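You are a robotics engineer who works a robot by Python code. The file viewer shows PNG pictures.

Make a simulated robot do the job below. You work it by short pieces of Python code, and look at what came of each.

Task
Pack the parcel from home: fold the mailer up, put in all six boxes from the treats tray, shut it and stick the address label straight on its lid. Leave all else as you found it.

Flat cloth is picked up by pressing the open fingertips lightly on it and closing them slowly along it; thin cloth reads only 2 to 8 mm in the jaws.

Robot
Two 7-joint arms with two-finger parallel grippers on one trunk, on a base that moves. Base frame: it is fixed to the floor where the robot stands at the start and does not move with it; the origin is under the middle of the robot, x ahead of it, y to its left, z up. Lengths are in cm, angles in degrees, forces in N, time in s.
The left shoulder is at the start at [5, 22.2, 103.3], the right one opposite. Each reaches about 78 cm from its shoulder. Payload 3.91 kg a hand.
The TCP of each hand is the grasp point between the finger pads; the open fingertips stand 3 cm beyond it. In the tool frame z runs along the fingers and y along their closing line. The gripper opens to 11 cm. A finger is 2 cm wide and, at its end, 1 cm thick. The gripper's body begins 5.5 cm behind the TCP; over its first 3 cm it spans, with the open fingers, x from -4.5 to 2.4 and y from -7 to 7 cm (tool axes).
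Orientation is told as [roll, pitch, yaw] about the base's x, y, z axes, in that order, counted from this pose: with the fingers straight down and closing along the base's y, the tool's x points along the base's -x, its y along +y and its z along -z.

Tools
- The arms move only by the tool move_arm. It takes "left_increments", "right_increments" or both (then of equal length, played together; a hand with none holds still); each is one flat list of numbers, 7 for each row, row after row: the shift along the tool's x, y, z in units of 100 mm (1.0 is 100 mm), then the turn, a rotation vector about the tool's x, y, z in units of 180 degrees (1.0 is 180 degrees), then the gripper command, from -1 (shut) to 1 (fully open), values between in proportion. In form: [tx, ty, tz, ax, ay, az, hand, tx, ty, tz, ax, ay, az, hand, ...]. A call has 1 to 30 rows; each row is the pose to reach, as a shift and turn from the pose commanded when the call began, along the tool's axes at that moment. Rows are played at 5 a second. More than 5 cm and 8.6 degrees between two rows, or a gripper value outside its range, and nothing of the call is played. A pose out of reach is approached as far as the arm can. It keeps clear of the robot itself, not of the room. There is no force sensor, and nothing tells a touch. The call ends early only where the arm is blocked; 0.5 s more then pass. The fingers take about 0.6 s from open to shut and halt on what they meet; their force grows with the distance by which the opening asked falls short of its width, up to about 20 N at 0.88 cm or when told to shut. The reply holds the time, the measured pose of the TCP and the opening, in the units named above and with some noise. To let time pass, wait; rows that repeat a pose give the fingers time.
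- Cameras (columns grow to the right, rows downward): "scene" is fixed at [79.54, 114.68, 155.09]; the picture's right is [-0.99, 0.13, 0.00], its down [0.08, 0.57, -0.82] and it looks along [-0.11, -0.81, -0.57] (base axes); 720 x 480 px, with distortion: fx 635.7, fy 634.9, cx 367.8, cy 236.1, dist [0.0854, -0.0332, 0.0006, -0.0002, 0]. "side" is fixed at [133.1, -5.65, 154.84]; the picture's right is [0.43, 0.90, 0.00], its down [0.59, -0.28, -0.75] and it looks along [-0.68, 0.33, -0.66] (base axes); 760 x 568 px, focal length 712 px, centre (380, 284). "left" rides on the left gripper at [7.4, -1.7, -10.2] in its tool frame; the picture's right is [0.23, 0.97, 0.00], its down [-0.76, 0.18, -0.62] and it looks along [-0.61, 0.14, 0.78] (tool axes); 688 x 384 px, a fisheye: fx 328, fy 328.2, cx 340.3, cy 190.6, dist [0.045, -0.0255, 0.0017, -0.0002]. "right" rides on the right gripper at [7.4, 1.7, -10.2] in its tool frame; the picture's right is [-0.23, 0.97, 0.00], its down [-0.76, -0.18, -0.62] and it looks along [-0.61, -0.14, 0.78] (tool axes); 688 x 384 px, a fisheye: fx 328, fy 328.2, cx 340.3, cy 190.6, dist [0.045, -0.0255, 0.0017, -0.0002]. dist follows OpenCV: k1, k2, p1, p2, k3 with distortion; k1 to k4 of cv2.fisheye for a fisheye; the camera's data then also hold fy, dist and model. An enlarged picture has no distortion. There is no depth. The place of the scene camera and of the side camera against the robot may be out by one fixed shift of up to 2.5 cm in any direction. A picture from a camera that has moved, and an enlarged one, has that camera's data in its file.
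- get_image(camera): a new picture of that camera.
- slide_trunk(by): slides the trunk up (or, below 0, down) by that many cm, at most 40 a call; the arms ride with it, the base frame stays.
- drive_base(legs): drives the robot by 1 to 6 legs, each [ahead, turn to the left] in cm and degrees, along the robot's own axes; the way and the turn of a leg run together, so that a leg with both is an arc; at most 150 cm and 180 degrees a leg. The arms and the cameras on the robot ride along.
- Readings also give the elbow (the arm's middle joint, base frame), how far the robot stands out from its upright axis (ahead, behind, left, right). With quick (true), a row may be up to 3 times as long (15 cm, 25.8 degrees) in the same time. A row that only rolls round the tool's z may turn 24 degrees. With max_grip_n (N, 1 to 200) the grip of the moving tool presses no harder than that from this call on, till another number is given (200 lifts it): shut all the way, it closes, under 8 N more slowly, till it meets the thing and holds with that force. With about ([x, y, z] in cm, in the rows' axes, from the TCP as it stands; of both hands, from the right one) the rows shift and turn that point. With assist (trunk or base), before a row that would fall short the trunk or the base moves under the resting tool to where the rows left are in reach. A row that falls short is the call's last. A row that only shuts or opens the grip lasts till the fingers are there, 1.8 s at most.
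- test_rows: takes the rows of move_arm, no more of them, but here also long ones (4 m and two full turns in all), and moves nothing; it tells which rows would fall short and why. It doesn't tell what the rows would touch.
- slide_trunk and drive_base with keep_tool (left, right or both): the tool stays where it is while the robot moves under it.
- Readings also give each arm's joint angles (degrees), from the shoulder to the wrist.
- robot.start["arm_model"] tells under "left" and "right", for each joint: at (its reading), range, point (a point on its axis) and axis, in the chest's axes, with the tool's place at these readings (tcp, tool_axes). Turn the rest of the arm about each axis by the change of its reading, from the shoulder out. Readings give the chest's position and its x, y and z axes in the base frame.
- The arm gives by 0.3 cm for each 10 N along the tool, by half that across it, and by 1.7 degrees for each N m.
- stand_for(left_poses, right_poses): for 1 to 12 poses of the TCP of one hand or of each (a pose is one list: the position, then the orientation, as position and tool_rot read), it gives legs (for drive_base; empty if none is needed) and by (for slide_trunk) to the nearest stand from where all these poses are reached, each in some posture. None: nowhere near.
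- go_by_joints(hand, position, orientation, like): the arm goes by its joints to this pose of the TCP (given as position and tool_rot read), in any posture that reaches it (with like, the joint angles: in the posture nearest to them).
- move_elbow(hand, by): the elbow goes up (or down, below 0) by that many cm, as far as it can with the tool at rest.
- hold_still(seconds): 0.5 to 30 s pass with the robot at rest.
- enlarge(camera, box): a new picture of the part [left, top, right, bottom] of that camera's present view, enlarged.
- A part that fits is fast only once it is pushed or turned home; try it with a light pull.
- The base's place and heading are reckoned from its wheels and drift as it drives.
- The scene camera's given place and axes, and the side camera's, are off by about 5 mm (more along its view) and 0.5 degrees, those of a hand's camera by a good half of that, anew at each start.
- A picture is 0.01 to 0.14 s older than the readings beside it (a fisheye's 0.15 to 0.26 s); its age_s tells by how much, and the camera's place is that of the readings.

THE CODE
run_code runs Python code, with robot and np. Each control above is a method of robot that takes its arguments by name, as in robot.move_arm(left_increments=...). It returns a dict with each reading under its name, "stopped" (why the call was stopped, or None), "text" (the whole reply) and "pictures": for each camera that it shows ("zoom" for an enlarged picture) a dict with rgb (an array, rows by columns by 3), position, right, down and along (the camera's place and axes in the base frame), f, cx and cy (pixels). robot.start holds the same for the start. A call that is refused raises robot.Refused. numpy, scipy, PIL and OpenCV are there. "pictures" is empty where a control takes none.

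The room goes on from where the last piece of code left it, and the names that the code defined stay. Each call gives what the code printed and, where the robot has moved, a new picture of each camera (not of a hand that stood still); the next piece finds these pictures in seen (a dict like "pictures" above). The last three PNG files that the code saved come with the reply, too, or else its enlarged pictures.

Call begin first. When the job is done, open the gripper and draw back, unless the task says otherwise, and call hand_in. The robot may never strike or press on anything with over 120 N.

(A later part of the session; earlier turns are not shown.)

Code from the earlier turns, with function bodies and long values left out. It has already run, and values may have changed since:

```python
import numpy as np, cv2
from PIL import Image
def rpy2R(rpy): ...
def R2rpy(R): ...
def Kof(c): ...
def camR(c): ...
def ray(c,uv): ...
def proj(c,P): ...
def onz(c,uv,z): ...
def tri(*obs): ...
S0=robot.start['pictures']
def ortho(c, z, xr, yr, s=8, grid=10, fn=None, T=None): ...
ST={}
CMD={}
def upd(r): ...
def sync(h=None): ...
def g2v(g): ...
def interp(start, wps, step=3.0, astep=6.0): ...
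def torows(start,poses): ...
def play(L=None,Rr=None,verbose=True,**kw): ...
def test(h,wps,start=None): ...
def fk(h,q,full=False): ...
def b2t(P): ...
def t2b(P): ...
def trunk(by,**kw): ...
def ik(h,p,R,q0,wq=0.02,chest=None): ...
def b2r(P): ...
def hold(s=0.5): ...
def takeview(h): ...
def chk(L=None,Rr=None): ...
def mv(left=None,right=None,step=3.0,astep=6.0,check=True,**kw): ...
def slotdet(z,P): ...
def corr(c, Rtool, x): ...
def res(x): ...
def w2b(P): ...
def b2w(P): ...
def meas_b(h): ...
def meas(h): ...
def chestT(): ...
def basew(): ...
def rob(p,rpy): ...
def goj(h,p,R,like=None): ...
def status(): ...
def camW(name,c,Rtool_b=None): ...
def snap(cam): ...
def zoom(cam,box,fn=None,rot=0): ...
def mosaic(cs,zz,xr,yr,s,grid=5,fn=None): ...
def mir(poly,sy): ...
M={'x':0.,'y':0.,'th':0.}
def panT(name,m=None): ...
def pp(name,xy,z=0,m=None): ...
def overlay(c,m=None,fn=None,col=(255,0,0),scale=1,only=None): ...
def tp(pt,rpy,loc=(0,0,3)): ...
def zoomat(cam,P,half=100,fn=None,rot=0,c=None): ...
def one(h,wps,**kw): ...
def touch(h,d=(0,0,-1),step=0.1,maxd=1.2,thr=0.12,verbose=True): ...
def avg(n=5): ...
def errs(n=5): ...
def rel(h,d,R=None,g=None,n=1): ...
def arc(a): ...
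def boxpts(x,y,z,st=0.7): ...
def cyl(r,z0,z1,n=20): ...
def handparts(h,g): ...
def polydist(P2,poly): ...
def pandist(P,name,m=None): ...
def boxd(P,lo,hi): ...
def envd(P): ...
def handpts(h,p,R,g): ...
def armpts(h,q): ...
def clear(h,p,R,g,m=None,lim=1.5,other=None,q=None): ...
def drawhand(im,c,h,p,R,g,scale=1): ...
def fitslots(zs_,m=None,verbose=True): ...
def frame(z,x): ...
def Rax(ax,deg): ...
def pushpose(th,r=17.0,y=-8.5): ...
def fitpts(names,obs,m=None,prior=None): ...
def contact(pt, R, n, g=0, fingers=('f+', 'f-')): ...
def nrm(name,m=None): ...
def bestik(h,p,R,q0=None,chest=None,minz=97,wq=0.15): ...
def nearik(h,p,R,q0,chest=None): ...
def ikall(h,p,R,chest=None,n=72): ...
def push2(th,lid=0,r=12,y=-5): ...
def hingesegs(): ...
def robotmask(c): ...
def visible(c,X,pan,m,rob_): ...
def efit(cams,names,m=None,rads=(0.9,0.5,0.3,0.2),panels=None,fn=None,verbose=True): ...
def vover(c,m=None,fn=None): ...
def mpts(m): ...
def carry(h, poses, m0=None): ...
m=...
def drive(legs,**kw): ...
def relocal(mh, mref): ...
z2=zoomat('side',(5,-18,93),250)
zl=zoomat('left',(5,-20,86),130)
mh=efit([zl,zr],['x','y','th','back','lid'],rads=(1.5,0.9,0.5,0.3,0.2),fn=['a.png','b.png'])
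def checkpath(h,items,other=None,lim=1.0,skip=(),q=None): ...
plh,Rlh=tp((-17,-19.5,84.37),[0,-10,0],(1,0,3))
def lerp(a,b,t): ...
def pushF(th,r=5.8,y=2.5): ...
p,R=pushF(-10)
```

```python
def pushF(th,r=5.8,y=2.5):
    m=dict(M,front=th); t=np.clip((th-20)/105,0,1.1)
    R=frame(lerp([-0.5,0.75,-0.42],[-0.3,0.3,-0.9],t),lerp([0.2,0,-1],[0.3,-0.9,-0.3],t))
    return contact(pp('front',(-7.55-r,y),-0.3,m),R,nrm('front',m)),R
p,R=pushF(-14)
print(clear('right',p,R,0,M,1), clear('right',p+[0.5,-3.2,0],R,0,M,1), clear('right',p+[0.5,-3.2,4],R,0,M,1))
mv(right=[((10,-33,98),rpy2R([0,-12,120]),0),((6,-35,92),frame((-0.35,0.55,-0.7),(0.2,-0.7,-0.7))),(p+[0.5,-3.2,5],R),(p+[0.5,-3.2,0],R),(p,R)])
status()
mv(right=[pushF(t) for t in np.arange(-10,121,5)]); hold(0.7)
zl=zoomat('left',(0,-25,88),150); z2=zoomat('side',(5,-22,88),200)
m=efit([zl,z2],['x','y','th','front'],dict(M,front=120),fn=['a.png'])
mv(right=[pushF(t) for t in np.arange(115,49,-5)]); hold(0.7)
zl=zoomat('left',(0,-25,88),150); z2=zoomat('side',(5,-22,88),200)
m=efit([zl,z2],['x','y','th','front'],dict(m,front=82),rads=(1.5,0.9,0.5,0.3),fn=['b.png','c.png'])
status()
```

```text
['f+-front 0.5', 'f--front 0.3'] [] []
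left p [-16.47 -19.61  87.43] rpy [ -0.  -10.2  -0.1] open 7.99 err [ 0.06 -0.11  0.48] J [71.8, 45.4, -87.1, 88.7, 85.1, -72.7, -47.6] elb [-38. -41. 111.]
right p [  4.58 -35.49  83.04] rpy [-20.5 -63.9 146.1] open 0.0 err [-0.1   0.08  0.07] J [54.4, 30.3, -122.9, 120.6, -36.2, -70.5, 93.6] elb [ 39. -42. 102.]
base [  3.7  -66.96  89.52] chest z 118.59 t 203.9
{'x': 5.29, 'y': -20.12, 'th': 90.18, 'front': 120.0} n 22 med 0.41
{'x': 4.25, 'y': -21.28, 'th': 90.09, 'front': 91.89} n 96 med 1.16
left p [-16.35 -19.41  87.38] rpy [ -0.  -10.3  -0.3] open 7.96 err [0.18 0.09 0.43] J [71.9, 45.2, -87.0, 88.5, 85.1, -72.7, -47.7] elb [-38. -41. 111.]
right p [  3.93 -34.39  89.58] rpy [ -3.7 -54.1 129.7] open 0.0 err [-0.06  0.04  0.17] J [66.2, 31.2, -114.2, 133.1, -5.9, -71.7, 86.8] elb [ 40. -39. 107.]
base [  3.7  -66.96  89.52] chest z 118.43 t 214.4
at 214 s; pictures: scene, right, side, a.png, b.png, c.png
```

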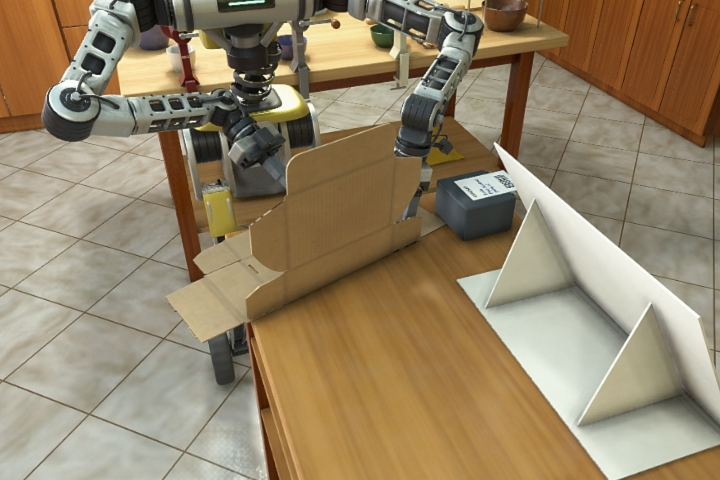

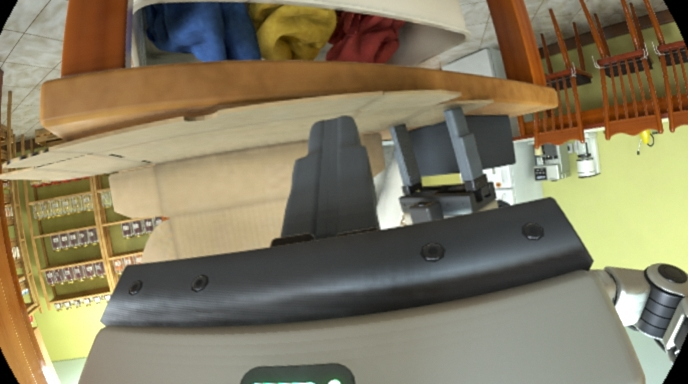

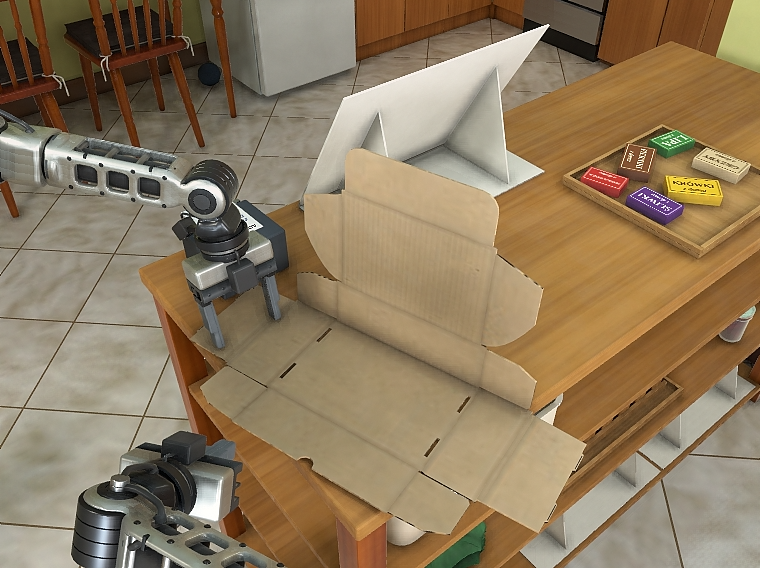

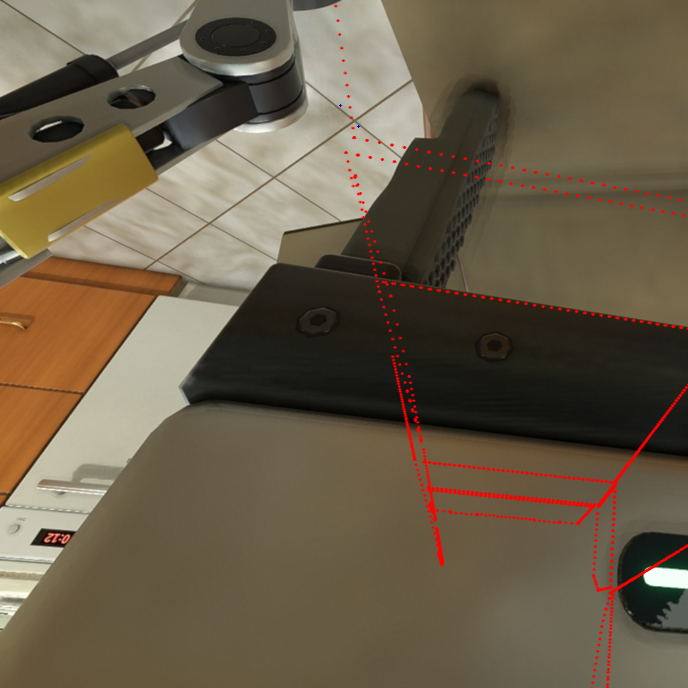

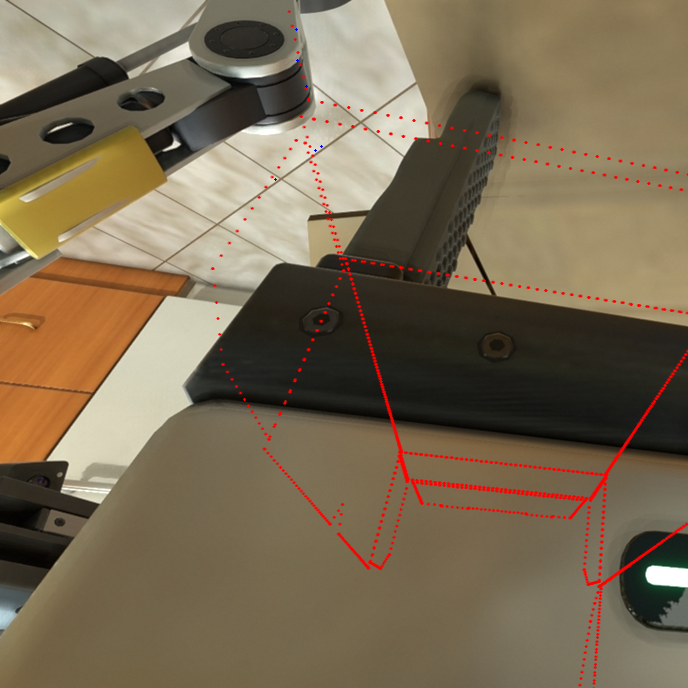

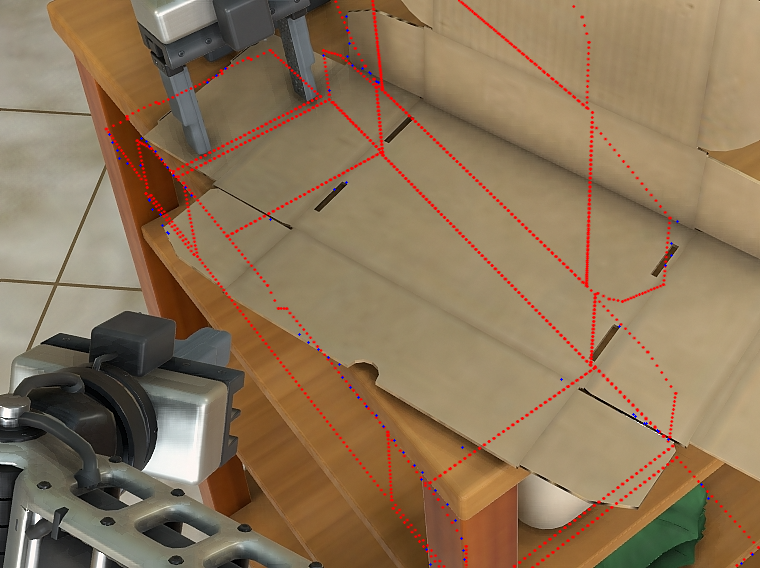

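```python
m=fitpts(['x','y','th','front'],[(z2,'base',(-4,11.15),(331,197)),(z2,'base',(4,11.15),(399,130)),(z2,'base',(-4,-11.15),(606,342)),(z2,'base',(4,-11.15),(665,259)),(z2,'front',(-14.7,-11.5),(520,466))],m=dict(M,th=110,front=15))
z1=zoomat('scene',(3,-12,92),190); z2=zoomat('side',(3,-14,90),230)
m=efit([z1,z2],['x','y','th','front','back','lid','wingL','beL'],m,fn=['a.png','b.png']); M.update(m)
print(envd(mpts(M)),clear('left',*meas('left'),8,M,2))
```

```text
{'x': 3.21, 'y': -11.58, 'th': 108.6, 'front': 5.31} res [-0.  1. -0. -1.  0.  0.  1. -0. -0. -0.]
{'x': 3.18, 'y': -11.63, 'th': 108.11, 'front': 5.67, 'back': 86.89, 'lid': -0.77, 'wingL': 0.35, 'beL': 1.11} n 491 med 0.49
{'table': np.float64(0.25), 'block': np.float64(0.0), 'boardbase': np.float64(13.149669655540459), 'board': np.float64(13.211355367277198)} ['f+-outL 0.2', 'f+-spL 0.0', 'f+-inL 0.0', 'f+-table 0.2', 'f--spL 1.3', 'f--inL 0.0', 'f--table 0.2']
at 214 s; pictures: a.png, b.png
```

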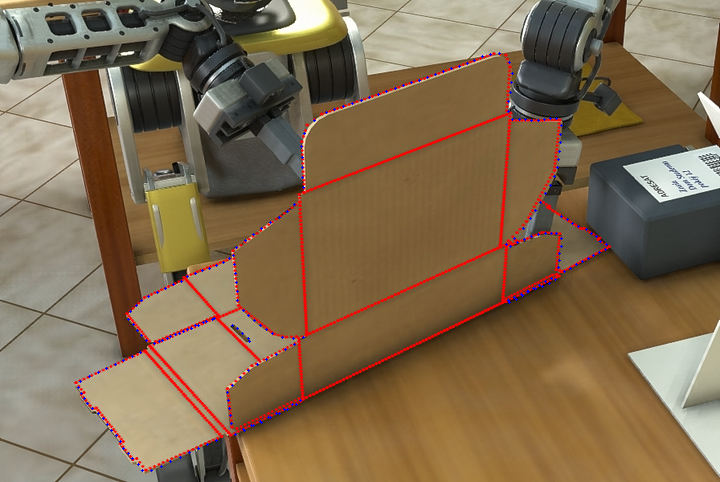

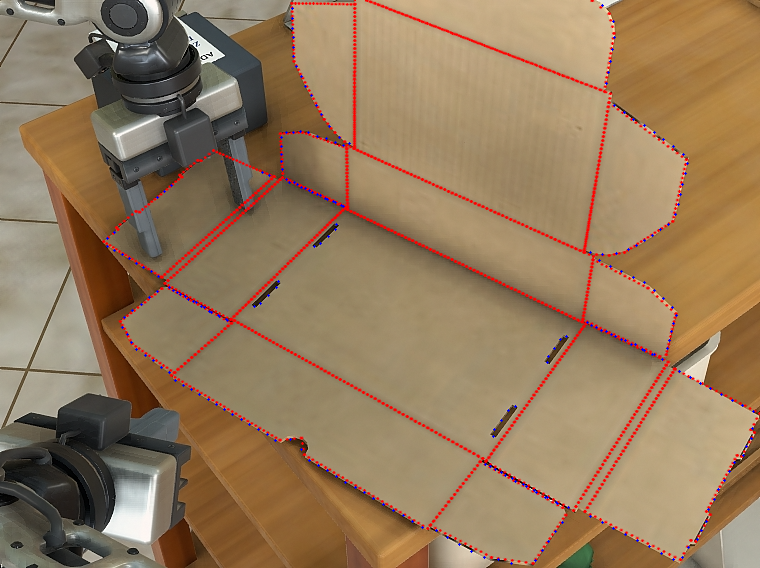

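```python
mv(left=[rel('left',[0,0,0.25],n=2)])
mv(left=[rel('left',[3,0,0])],step=0.5); hold(0.5)
z1=zoomat('scene',(3,-12,92),190); z2=zoomat('side',(3,-14,90),230)
m=efit([z1,z2],['x','y','th','front','back','lid'],dict(M,x=M['x']+3),rads=(1.5,0.9,0.5,0.3),fn=['a.png','b.png'])
a=S0['scene']['rgb'][160:250,425:525]; b=snap('scene')['rgb'][160:250,425:525]
Image.fromarray(cv2.resize(np.hstack([a,b,np.clip(128+(a.astype(int)-b)*2,0,255).astype(np.uint8)]),None,fx=3,fy=3,interpolation=cv2.INTER_CUBIC)).save('c.png')
status()
```

```text
{'x': 5.59, 'y': -11.31, 'th': 109.12, 'front': 5.63, 'back': 86.06, 'lid': -1.15} n 472 med 0.48
left p [-13.54 -19.56  87.45] rpy [  0.1 -10.   -0.1] open 8.0 err [-0.01 -0.06  0.25] J [72.8, 41.5, -88.4, 88.6, 84.2, -72.6, -43.3] elb [-37. -40. 111.]
right p [  3.9  -34.38  89.57] rpy [ -3.8 -53.9 129.7] open 0.0 err [-0.09  0.05  0.16] J [66.1, 31.2, -114.3, 132.9, -6.0, -71.6, 86.9] elb [ 40. -39. 107.]
base [  3.7  -66.96  89.52] chest z 118.5 t 216.9
at 217 s; pictures: scene, left, side, a.png, b.png, c.png
```

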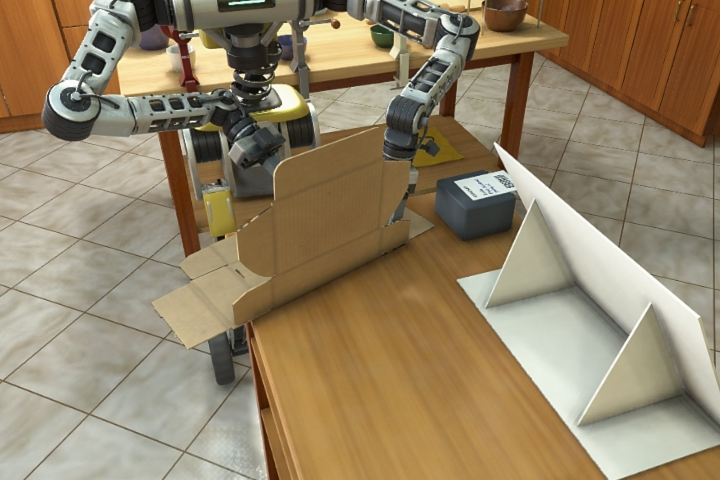

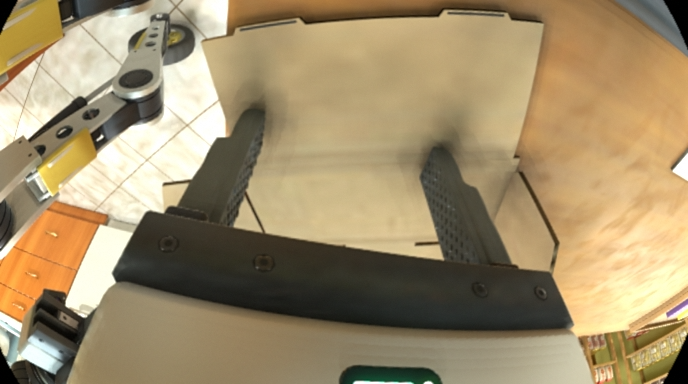

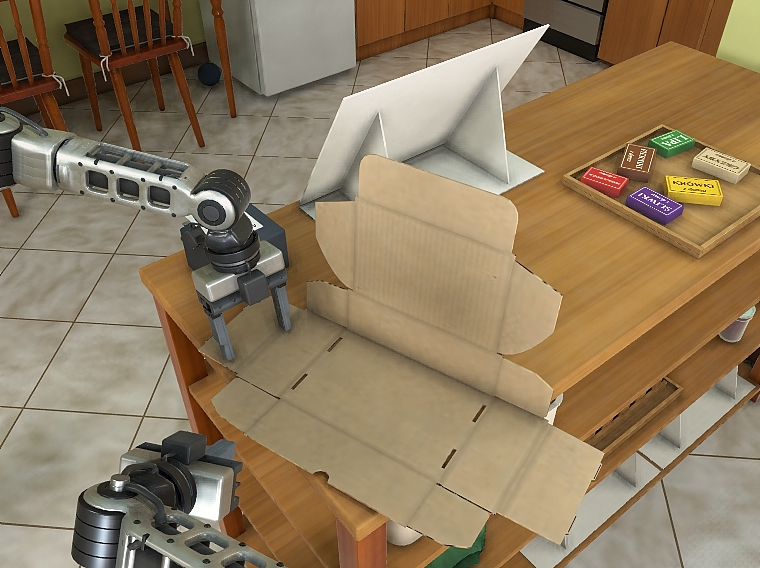

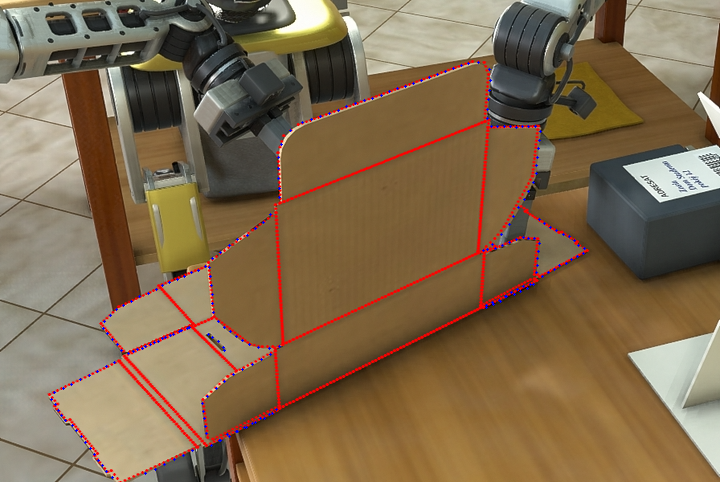

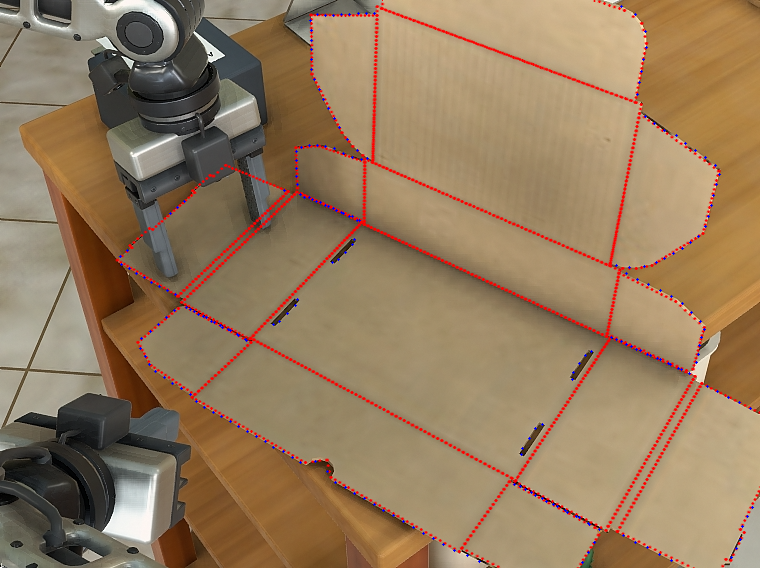

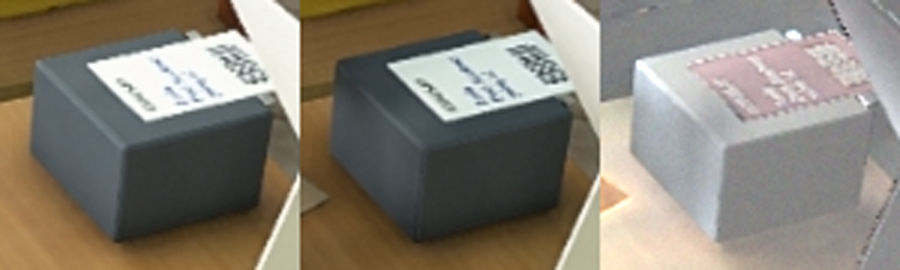

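```python
M.update(m)
def mR(m=None): return panT('base',m)[:3,:3]
def mpose(pt,rpy,loc=(1,0,3),m=None):
    # pt, rpy given in mailer axes (z from the floor panel's top)
    return tp(pp('base',pt[:2],pt[2]+0.07,m),mR(m)@rpy2R(rpy),loc)
def pushF(th,r=5.8,y=-1.5,m0=None):
    m=dict(m0 or M,front=th); t=np.clip((th-20)/105,0,1.1)
    R=mR(m)@frame(lerp([0.8,0.45,-0.35],[0.55,0.55,-0.62],t),lerp([0,-0.2,-1],[-0.7,-0.1,-0.7],t))
    return contact(pp('front',(-7.55-r,y),-0.3,m),R,nrm('front',m)),R
Mt=dict(M,x=5.5,y=-16,th=92,back=88)
plh,Rlh=mpose((1.2,2.5,0),[0,-25,-90],m=Mt)
checkpath('right',[(th,*pushF(th,m0=Mt),0,dict(Mt,front=th)) for th in(-10,0,15,30,60,90,110,130)],other=(plh,Rlh,4),lim=1.5)
checkpath('left',[(th,plh,Rlh,4,dict(Mt,front=th)) for th in(0,90,110,130)],lim=2,skip=('table','base'))
```

```text
-10 [  9.1 -31.8  83.1] [  58.   38. -124.  118.  -43.  -65.  101.] mg 23 elb [ 43. -43. 105.] ['f+-front 0.0', 'f--front 0.0']
0 [  9.  -32.1  84. ] [  59.   38. -125.  120.  -42.  -66.  100.] mg 22 elb [ 43. -42. 105.] ['f+-front 0.0', 'f--front 0.0']
15 [  8.8 -32.1  85.4] [  61.   38. -125.  123.  -40.  -67.   99.] mg 21 elb [ 43. -42. 106.] ['f+-front 0.2', 'f--front 0.0']
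30 [  8.7 -31.7  87. ] [  63.   40. -123.  126.  -35.  -64.   98.] mg 18 elb [ 44. -42. 107.] ['f+-front 0.4', 'f--front 0.0']
60 [  8.6 -29.7  89.6] [  72.   43. -120.  129.  -20.  -55.   99.] mg 15 elb [ 45. -41. 110.] ['f+-front 0.5', 'f--front 0.0']
90 [  8.5 -26.8  91.1] [  80.   43. -118.  126.   -4.  -44.  102.] mg 18 elb [ 45. -40. 114.] ['f+-front 0.5', 'f--front 0.0']
110 [  8.4 -24.6  91.2] [  85.   42. -119.  121.    5.  -36.  104.] mg 23 elb [ 45. -40. 115.] ['f+-front 0.6', 'f--front 0.0']
130 [  8.3 -22.4  90.9] [  90.   39. -123.  115.   15.  -28.  106.] mg 24 elb [ 43. -39. 117.] ['f+-front 0.6', 'f--front 0.0']
0 [  2.6 -14.9  87.5] [ 69.  18. -82.  67.  89. -65. -44.] mg 41 elb [-26. -35. 109.] ['body-back 0.8', 'body-lid 0.8', 'body-wingL 1.1', 'arm-lid 1.8', 'arm-wingL 1.8']
90 [  2.6 -14.9  87.5] [ 69.  18. -82.  67.  89. -65. -44.] mg 41 elb [-26. -35. 109.] ['body-back 0.8', 'body-lid 0.8', 'body-wingL 1.1', 'arm-lid 1.8', 'arm-wingL 1.8']
110 [  2.6 -14.9  87.5] [ 69.  18. -82.  67.  89. -65. -44.] mg 41 elb [-26. -35. 109.] ['body-front 0.7', 'body-back 0.8', 'body-lid 0.8', 'body-wingL 1.1', 'arm-lid 1.8', 'arm-wingL 1.8']
130 [  2.6 -14.9  87.5] [ 69.  18. -82.  67.  89. -65. -44.] mg 41 elb [-26. -35. 109.] ['f--front 0.7', 'body-front 1.6', 'body-back 0.8', 'body-lid 0.8', 'body-wingL 1.1', 'cam-feL 2.0', 'arm-lid 1.8', 'arm-wingL 1.8']
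at 217 s; pictures: none, as the robot has not moved
```

```python
plh,Rlh=mpose((0.8,2.5,0),[0,-25,-90])
pm,_=mpose((-0.5,12,4),[0,-25,-90])
print(clear('left',pm,Rlh,4,M,1.5),clear('left',plh,Rlh,4,M,1.5))
mv(right=[rel('right',[6,-2,2])])
mv(left=[rel('left',[0,0,0.6],n=2),rel('left',[0,-1,3],g=4),(pm,Rlh),(plh+[0,0,2],Rlh),(plh+[0,0,0.3],Rlh),(plh+[0,0,-0.2],Rlh,None,3)])
path=[tuple(v) for v in np.linspace((M['x'],M['y'],M['th']),(5.8,-17.5,92),13)[1:]]
mv(left=carry('left',path[:6]),step=1); hold(0.5)
z1=zoomat('scene',(3,-12,92),190); z2=zoomat('side',(3,-14,90),230)
m=efit([z1,z2],['x','y','th','front','back','lid'],dict(M,x=path[5][0],y=path[5][1]+0.3,th=path[5][2]+2),rads=(2,1.5,0.9,0.5,0.3),fn=['a.png','b.png']); print(path[5])
status()
```

```text
[] ['f+-base 0.1', 'f+-table 0.3', 'f--base 0.1', 'f--table 0.3', 'body-back 1.4', 'body-lid 1.4']
{'x': 5.74, 'y': -12.25, 'th': 109.12, 'front': 5.51, 'back': 85.0, 'lid': -0.32} n 430 med 0.49
(np.float64(5.696063191919932), np.float64(-14.40673703127124), np.float64(100.55812743803912))
left p [  2.7 -14.2  87.4] rpy [ -0.2 -25.   10.4] open 4.03 err [-0.04 -0.05  0.09] J [69.6, 18.4, -83.5, 68.6, 85.7, -61.5, -33.4] elb [-26. -35. 109.]
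right p [ 10.01 -36.32  91.37] rpy [ -3.8 -54.  129.8] open 0.0 err [ 0.01  0.11 -0.04] J [69.1, 45.8, -119.3, 143.2, -11.1, -67.6, 86.2] elb [ 46. -43. 110.]
base [  3.7  -66.96  89.52] chest z 118.81 t 224.1
at 224 s; pictures: scene, right, left, side, a.png, b.png
```

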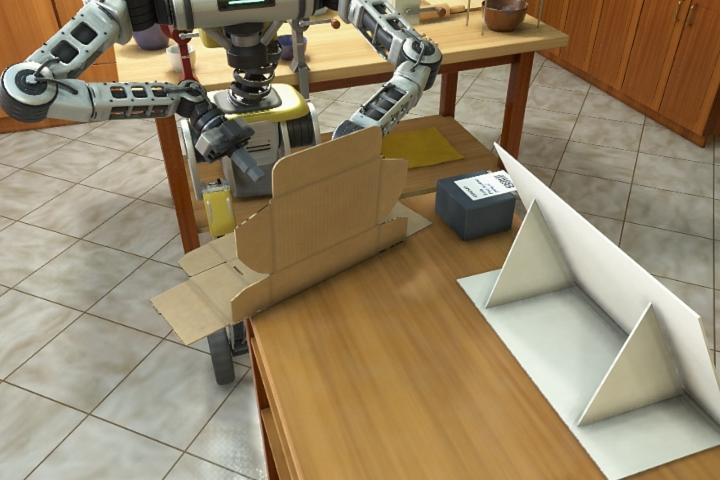

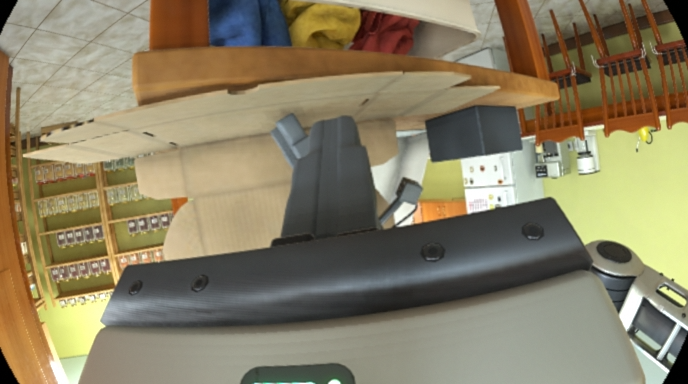

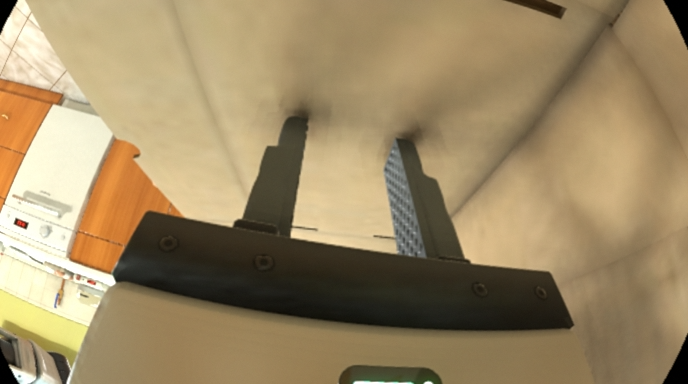

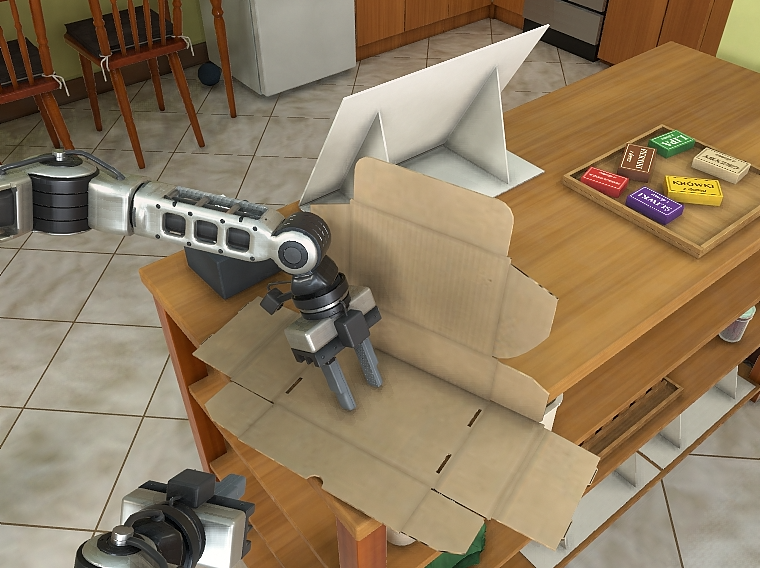

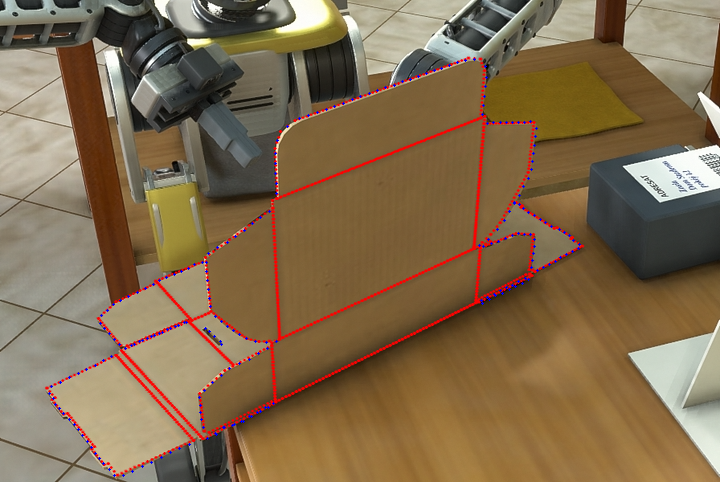

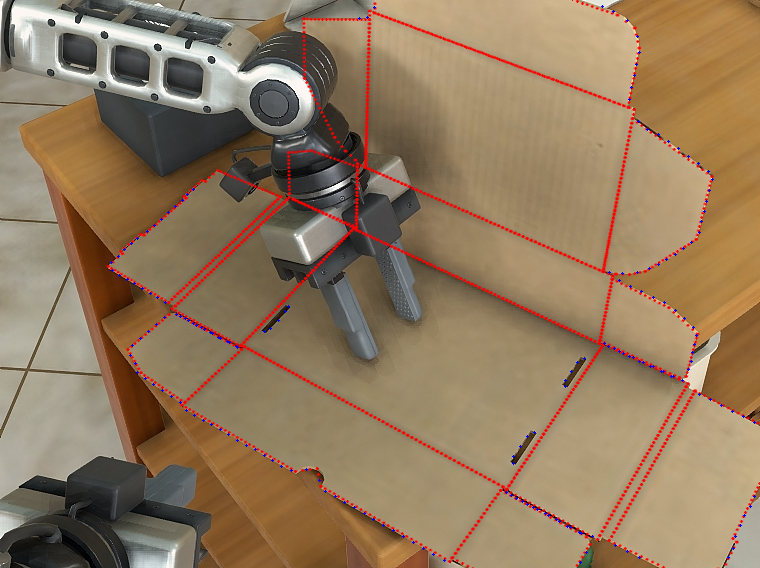

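```python
M.update(m)
plh,Rlh=mpose((1.0,2.8,0),[0,-25,-90])
mv(left=[rel('left',[0,0,1],n=2),(plh+[0,0,0.8],Rlh),(plh+[0,0,0.2],Rlh),(plh+[0,0,-0.75],Rlh,None,5)])
def pushF(th,r=5.9,y=None,m0=None):
    m=dict(m0 or M,front=th); t=np.clip((th-20)/105,0,1.1)
    if y is None: y=np.interp(th,[25,75],[6,-1.2])
    R=mR(m)@frame(lerp([0.9,0.25,-0.35],[0.55,0.55,-0.62],t),lerp([0,-0.2,-1],[-0.7,-0.1,-0.7],t))
    return contact(pp('front',(-7.55-r,y),-0.3,m),R,nrm('front',m)),R
checkpath('right',[(th,*pushF(th),0,dict(M,front=th)) for th in(-8,5,30,50,70,90,110,130)],other=(plh,Rlh,4),lim=1.5)
p,R=pushF(-8); b=mR()@np.array([-3.2,0,0])
print(clear('right',p+b,R,0,M,1.5))
mv(right=[(p+b+[0,0,5],R),(p+b,R),(p,R)])
mv(right=[pushF(t) for t in np.arange(-4,61,4)]); hold(0.5)
z1=zoomat('scene',(3,-12,92),190); z2=zoomat('side',(3,-14,90),230)
m=efit([z1,z2],['x','y','th','front','back','lid'],dict(M,front=60),rads=(1.5,0.9,0.5,0.3),fn=['a.png','b.png'])
status()
```

```text
-8 [  6.2 -29.5  83.2] [  59.   33. -122.  113.  -40.  -59.  100.] mg 25 elb [ 41. -41. 105.] ['f+-front 0.0', 'f--front 0.0', 'f--table 1.2']
5 [  6.1 -29.7  84.4] [  61.   34. -122.  116.  -38.  -61.   98.] mg 25 elb [ 41. -41. 105.] ['f+-front 0.0', 'f--front 0.0', 'f--table 1.4']
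30 [  6.6 -28.9  87. ] [  67.   37. -123.  121.  -33.  -57.   98.] mg 23 elb [ 42. -40. 108.] ['f+-front 0.3', 'f--front 0.0']
50 [  9.  -26.8  88.9] [  75.   44. -122.  122.  -26.  -43.   99.] mg 22 elb [ 45. -41. 112.] ['f+-front 0.4', 'f--front 0.0']
70 [ 11.2 -24.1  90.3] [  84.   48. -124.  119.  -19.  -27.  101.] mg 23 elb [ 47. -42. 115.] ['f+-front 0.4', 'f--front 0.0']
90 [ 11.3 -21.9  91.1] [  92.   45. -128.  113.  -12.  -16.  107.] mg 19 elb [ 46. -41. 118.] ['f+-front 0.5', 'f--front 0.0']
110 [ 10.7 -19.8  91.3] [  96.   40. -130.  106.   -2.   -5.  108.] mg 17 elb [ 44. -39. 120.] ['f+-front 0.5', 'f--front 0.0']
130 [ 10.  -17.5  91. ] [  99.   34. -134.   96.    4.    6.  113.] mg 13 elb [ 41. -37. 121.] ['f+-front 0.6', 'f--front 0.0']
[]
{'x': 6.11, 'y': -13.58, 'th': 114.66, 'front': 71.03, 'back': 85.98, 'lid': -5.1} n 212 med 1.07
left p [  2.8  -12.19  87.56] rpy [  0.1 -26.2  19.1] open 3.92 err [0.38 0.15 0.8 ] J [70.0, 17.3, -83.8, 66.0, 83.3, -58.2, -25.5] elb [-25. -35. 109.]
right p [ 10.06 -25.63  89.76] rpy [ -3.5 -61.9 138.9] open 0.0 err [-0.07 -0.12  0.06] J [76.3, 47.5, -119.1, 121.0, -20.1, -33.8, 95.5] elb [ 47. -42. 113.]
base [  3.7  -66.96  89.52] chest z 118.7 t 232.3
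at 232 s; pictures: scene, right, left, side, a.png, b.png
```

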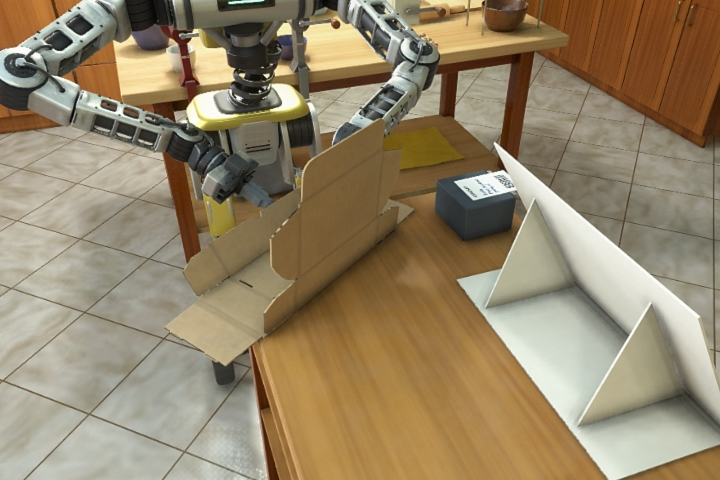

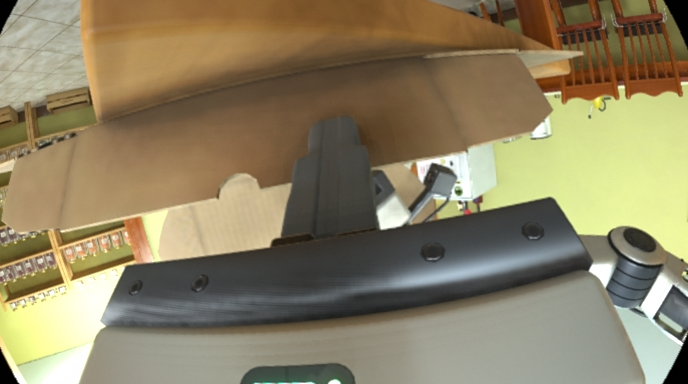

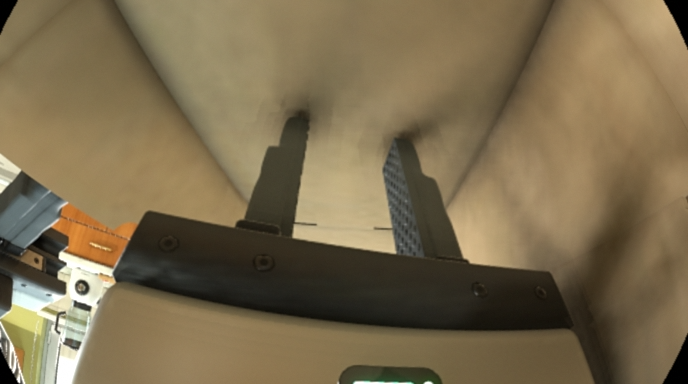

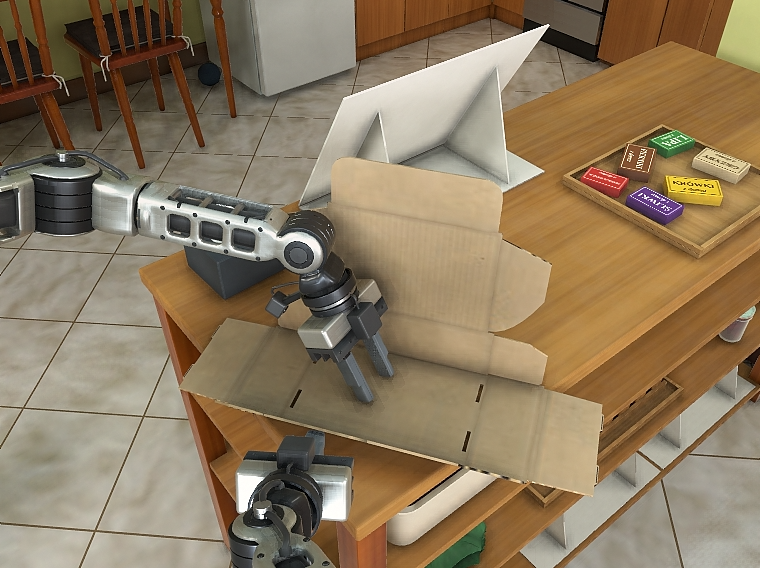

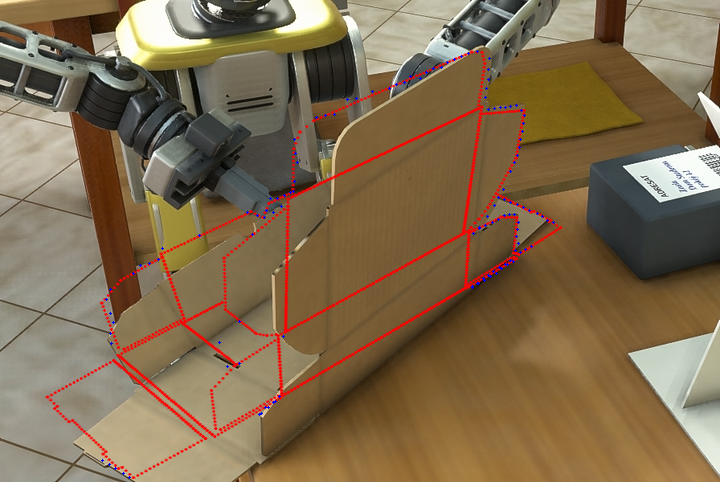

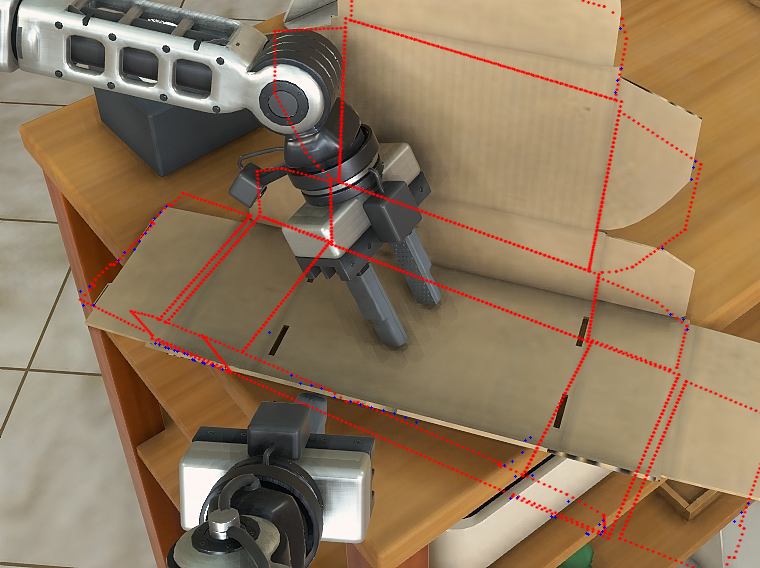

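```python
m=fitpts(['x','y','th'],[(z2,'base',(-4,11.15),(279,340)),(z2,'base',(-4,-11.15),(562,411)),(z2,'base',(4,-11.15),(583,331))],m=dict(M,th=120,front=55))
m=efit([z1,z2],['x','y','th','front','back','lid','wingL'],dict(m,back=82),rads=(1.5,0.9,0.5,0.3),fn=['a.png','b.png']); M.update(m)
print(clear('left',*meas('left'),4,M,1.5,q=ST['left_joint angles']),clear('right',*meas('right'),0,M,1.5))
T=panT('base'); print((meas('left')[0]+meas('left')[1]@[1,0,3]-T[:3,3])@T[:3,:3],(meas('right')[0]+meas('right')[1]@[0,0,3]-T[:3,3])@T[:3,:3])
```

```text
{'x': 5.52, 'y': -11.05, 'th': 124.37} res [ 1.  0. -1.  0. -0. -0.]
{'x': 5.54, 'y': -11.2, 'th': 124.18, 'front': 57.13, 'back': 84.51, 'lid': -0.09, 'wingL': 0.9} n 441 med 0.64
['f+-base 0.1', 'f+-table 0.4', 'f--base 0.1', 'f--table 0.4', 'body-back 0.7', 'body-lid 0.4', 'arm-lid 1.1', 'arm-tuck 1.5', 'arm-wingL 1.1'] ['f+-front 0.3', 'f--front 0.1']
[0.61 2.41 0.13] [-11.88   4.86   4.05]
at 232 s; pictures: a.png, b.png
```

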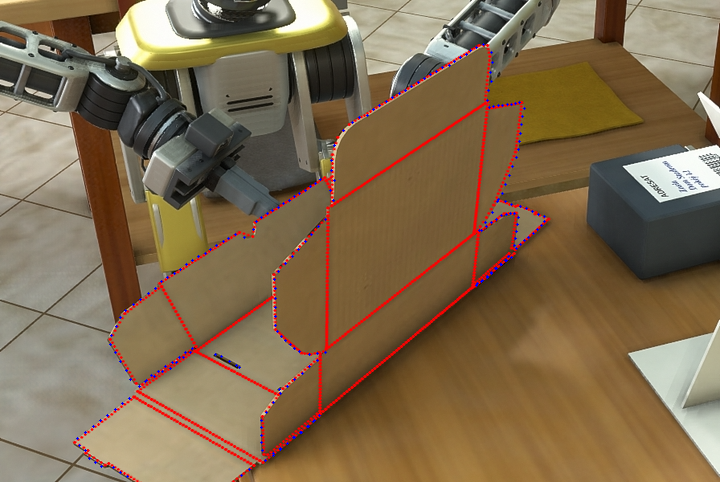

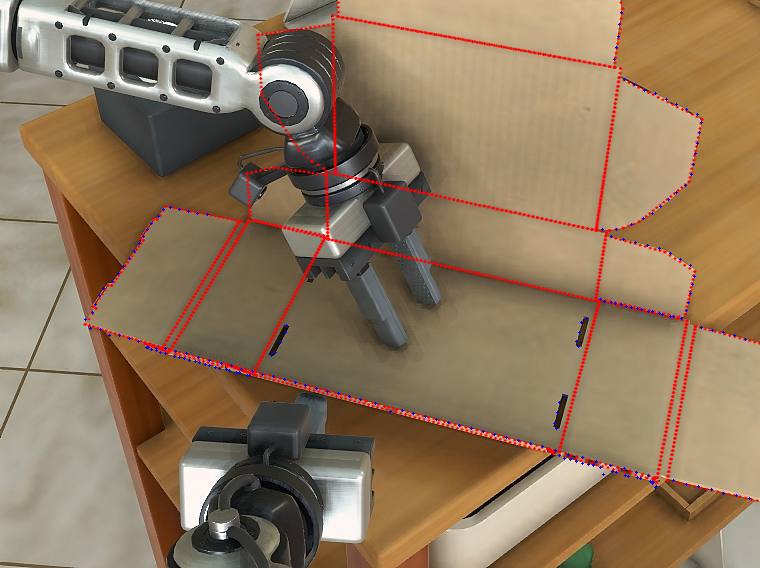

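```python
def measure(names,m=None,rads=(1.5,0.9,0.5,0.3),fn=('a.png','b.png'),hands=(),half=(190,230),c=None):
    m=m or M; c=np.array([m['x'],m['y'],90.]) if c is None else np.array(c)
    cams=[zoomat('scene',c+[0,0,3],half[0]),zoomat('side',c,half[1])]
    for h,P,hf in hands: cams.insert(0,zoomat(h,P,hf))
    globals()['CAMS']=cams
    return efit(cams,names,m,rads=rads,fn=list(fn) if fn else None)
Rp=CMD['right'][1]
def pushR(pan,xy,R,m,side=-1): return contact(pp(pan,xy,-0.3 if side<0 else 0,m),R,-side*nrm(pan,m)),R
W=[pushR('front',(-7.55-5.9,4.4),Rp,dict(M,front=t)) for t in np.arange(60,93,4)]
print(W[0][0]-CMD['right'][0], clear('right',*W[-1],0,dict(M,front=92),2.5,other=(*meas('left'),4)))
mv(right=W); hold(0.5)
m=measure(['x','y','th','front','back','lid'],dict(M,front=90),fn=None)
mv(right=W[::-1]+[pushR('front',(-7.55-5.9,4.4),Rp,dict(M,front=t)) for t in (50,42,35)]); hold(0.5)
m=measure(['x','y','th','front','back','lid'],dict(m,front=52)); M.update(m)
```

```text
[-0.18  0.4   0.02] ['f+-front 0.2', 'f--front 0.0']
{'x': 5.51, 'y': -11.1, 'th': 124.53, 'front': 90.84, 'back': 85.51, 'lid': -0.61} n 435 med 0.51
{'x': 5.48, 'y': -11.11, 'th': 124.59, 'front': 56.57, 'back': 85.54, 'lid': -0.45} n 460 med 0.5
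at 238 s; pictures: scene, right, side, a.png, b.png
```

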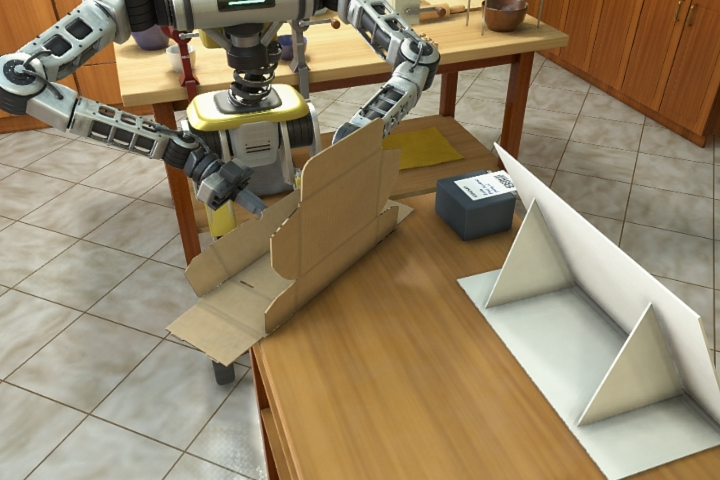

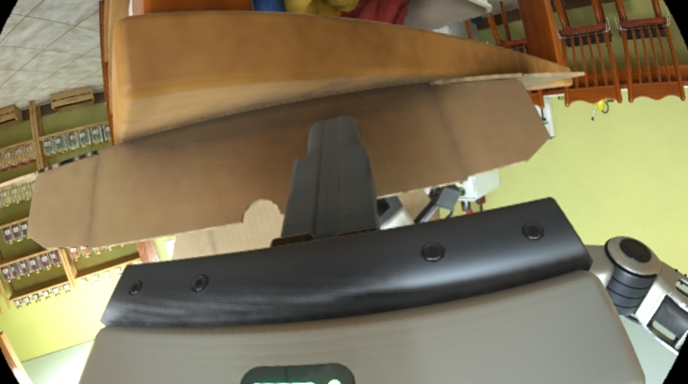

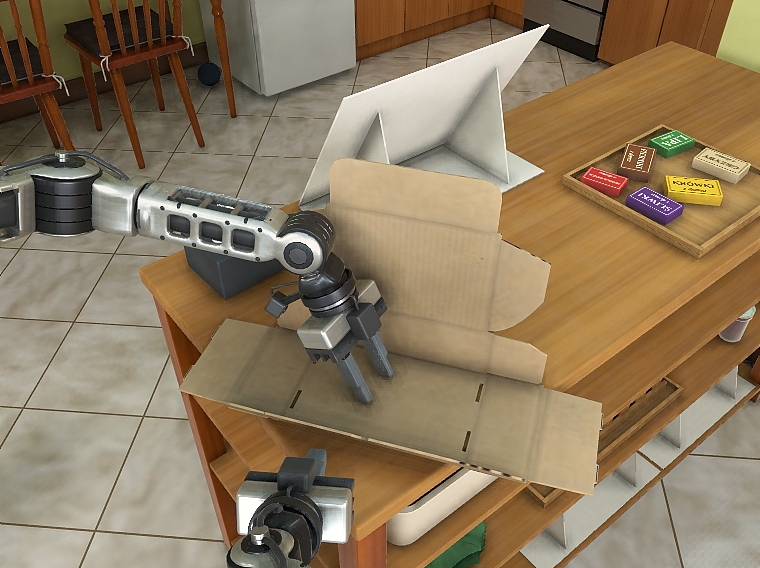

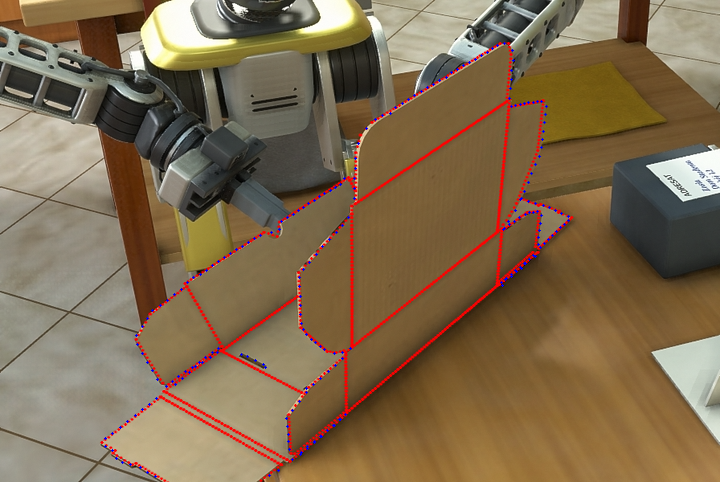

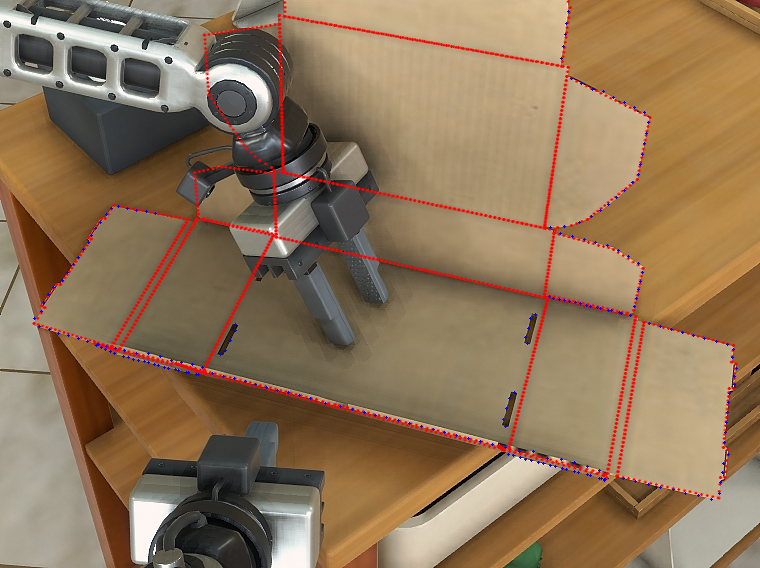

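```python
R2=mR()@frame([0.8,0.3,-0.52],[-0.5,-0.1,-0.85])
def PF(t,y=2.4): return pushR('front',(-7.55-5.6,y),R2,dict(M,front=t))
checkpath('right',[(t,*PF(t),0,dict(M,front=t)) for t in(45,90,110,125)],other=(*meas('left'),4),lim=2)
print([clear('left',*meas('left'),4,dict(M,front=t),1.5) for t in(105,115,125)])
mv(right=[PF(40)]+[PF(t) for t in np.arange(44,125,4)]); hold(0.5)
m=measure(['x','y','th','front','back','lid'],dict(M,front=122),fn=('a.png',))
mv(right=[PF(t) for t in np.arange(120,59,-6)]); hold(0.5)
m=measure(['x','y','th','front','back','lid'],dict(m,front=88),fn=('b.png','c.png')); M.update(m)
```

```text
45 [ 12.5 -24.3  88.7] [  82.   50. -123.  114.  -23.  -14.  103.] mg 24 elb [ 48. -43. 115.] ['f+-front 0.2', 'f--front 0.0']
90 [ 10.2 -21.3  90.7] [  87.   44. -124.  110.  -17.  -13.  104.] mg 23 elb [ 46. -40. 117.] ['f+-front 0.3', 'f--front 0.0']
110 [  9.  -19.6  90.8] [  88.   40. -124.  106.  -17.  -12.  107.] mg 23 elb [ 44. -39. 117.] ['f+-front 0.3', 'f--front 0.0']
125 [  7.9 -18.2  91. ] [  89.   37. -125.  103.  -18.  -11.  111.] mg 22 elb [ 43. -38. 117.] ['f+-front 0.3', 'f+-other 1.8', 'f--front 0.0', 'f--other 1.8']
[['f+-base 0.0', 'f+-table 0.2', 'f--base 0.0', 'f--table 0.2', 'body-back 0.7', 'body-lid 0.3', 'wrist-lid 1.5', 'wrist-wingL 1.4'], ['f+-base 0.0', 'f+-table 0.2', 'f--base 0.0', 'f--table 0.2', 'body-front 0.9', 'body-back 0.7', 'body-lid 0.3', 'wrist-lid 1.5', 'wrist-wingL 1.4'], ['f+-base 0.0', 'f+-table 0.2', 'f--base 0.0', 'f--front 0.8', 'f--table 0.2', 'body-front 0.9', 'body-back 0.7', 'body-lid 0.3', 'wrist-lid 1.5', 'wrist-wingL 1.4']]
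{'x': 5.3, 'y': -11.07, 'th': 124.43, 'front': 121.42, 'back': 85.54, 'lid': -0.47} n 422 med 0.54
{'x': 5.3, 'y': -11.06, 'th': 124.43, 'front': 81.79, 'back': 85.35, 'lid': -0.22} n 451 med 0.5
at 247 s; pictures: scene, right, side, a.png, b.png, c.png
```

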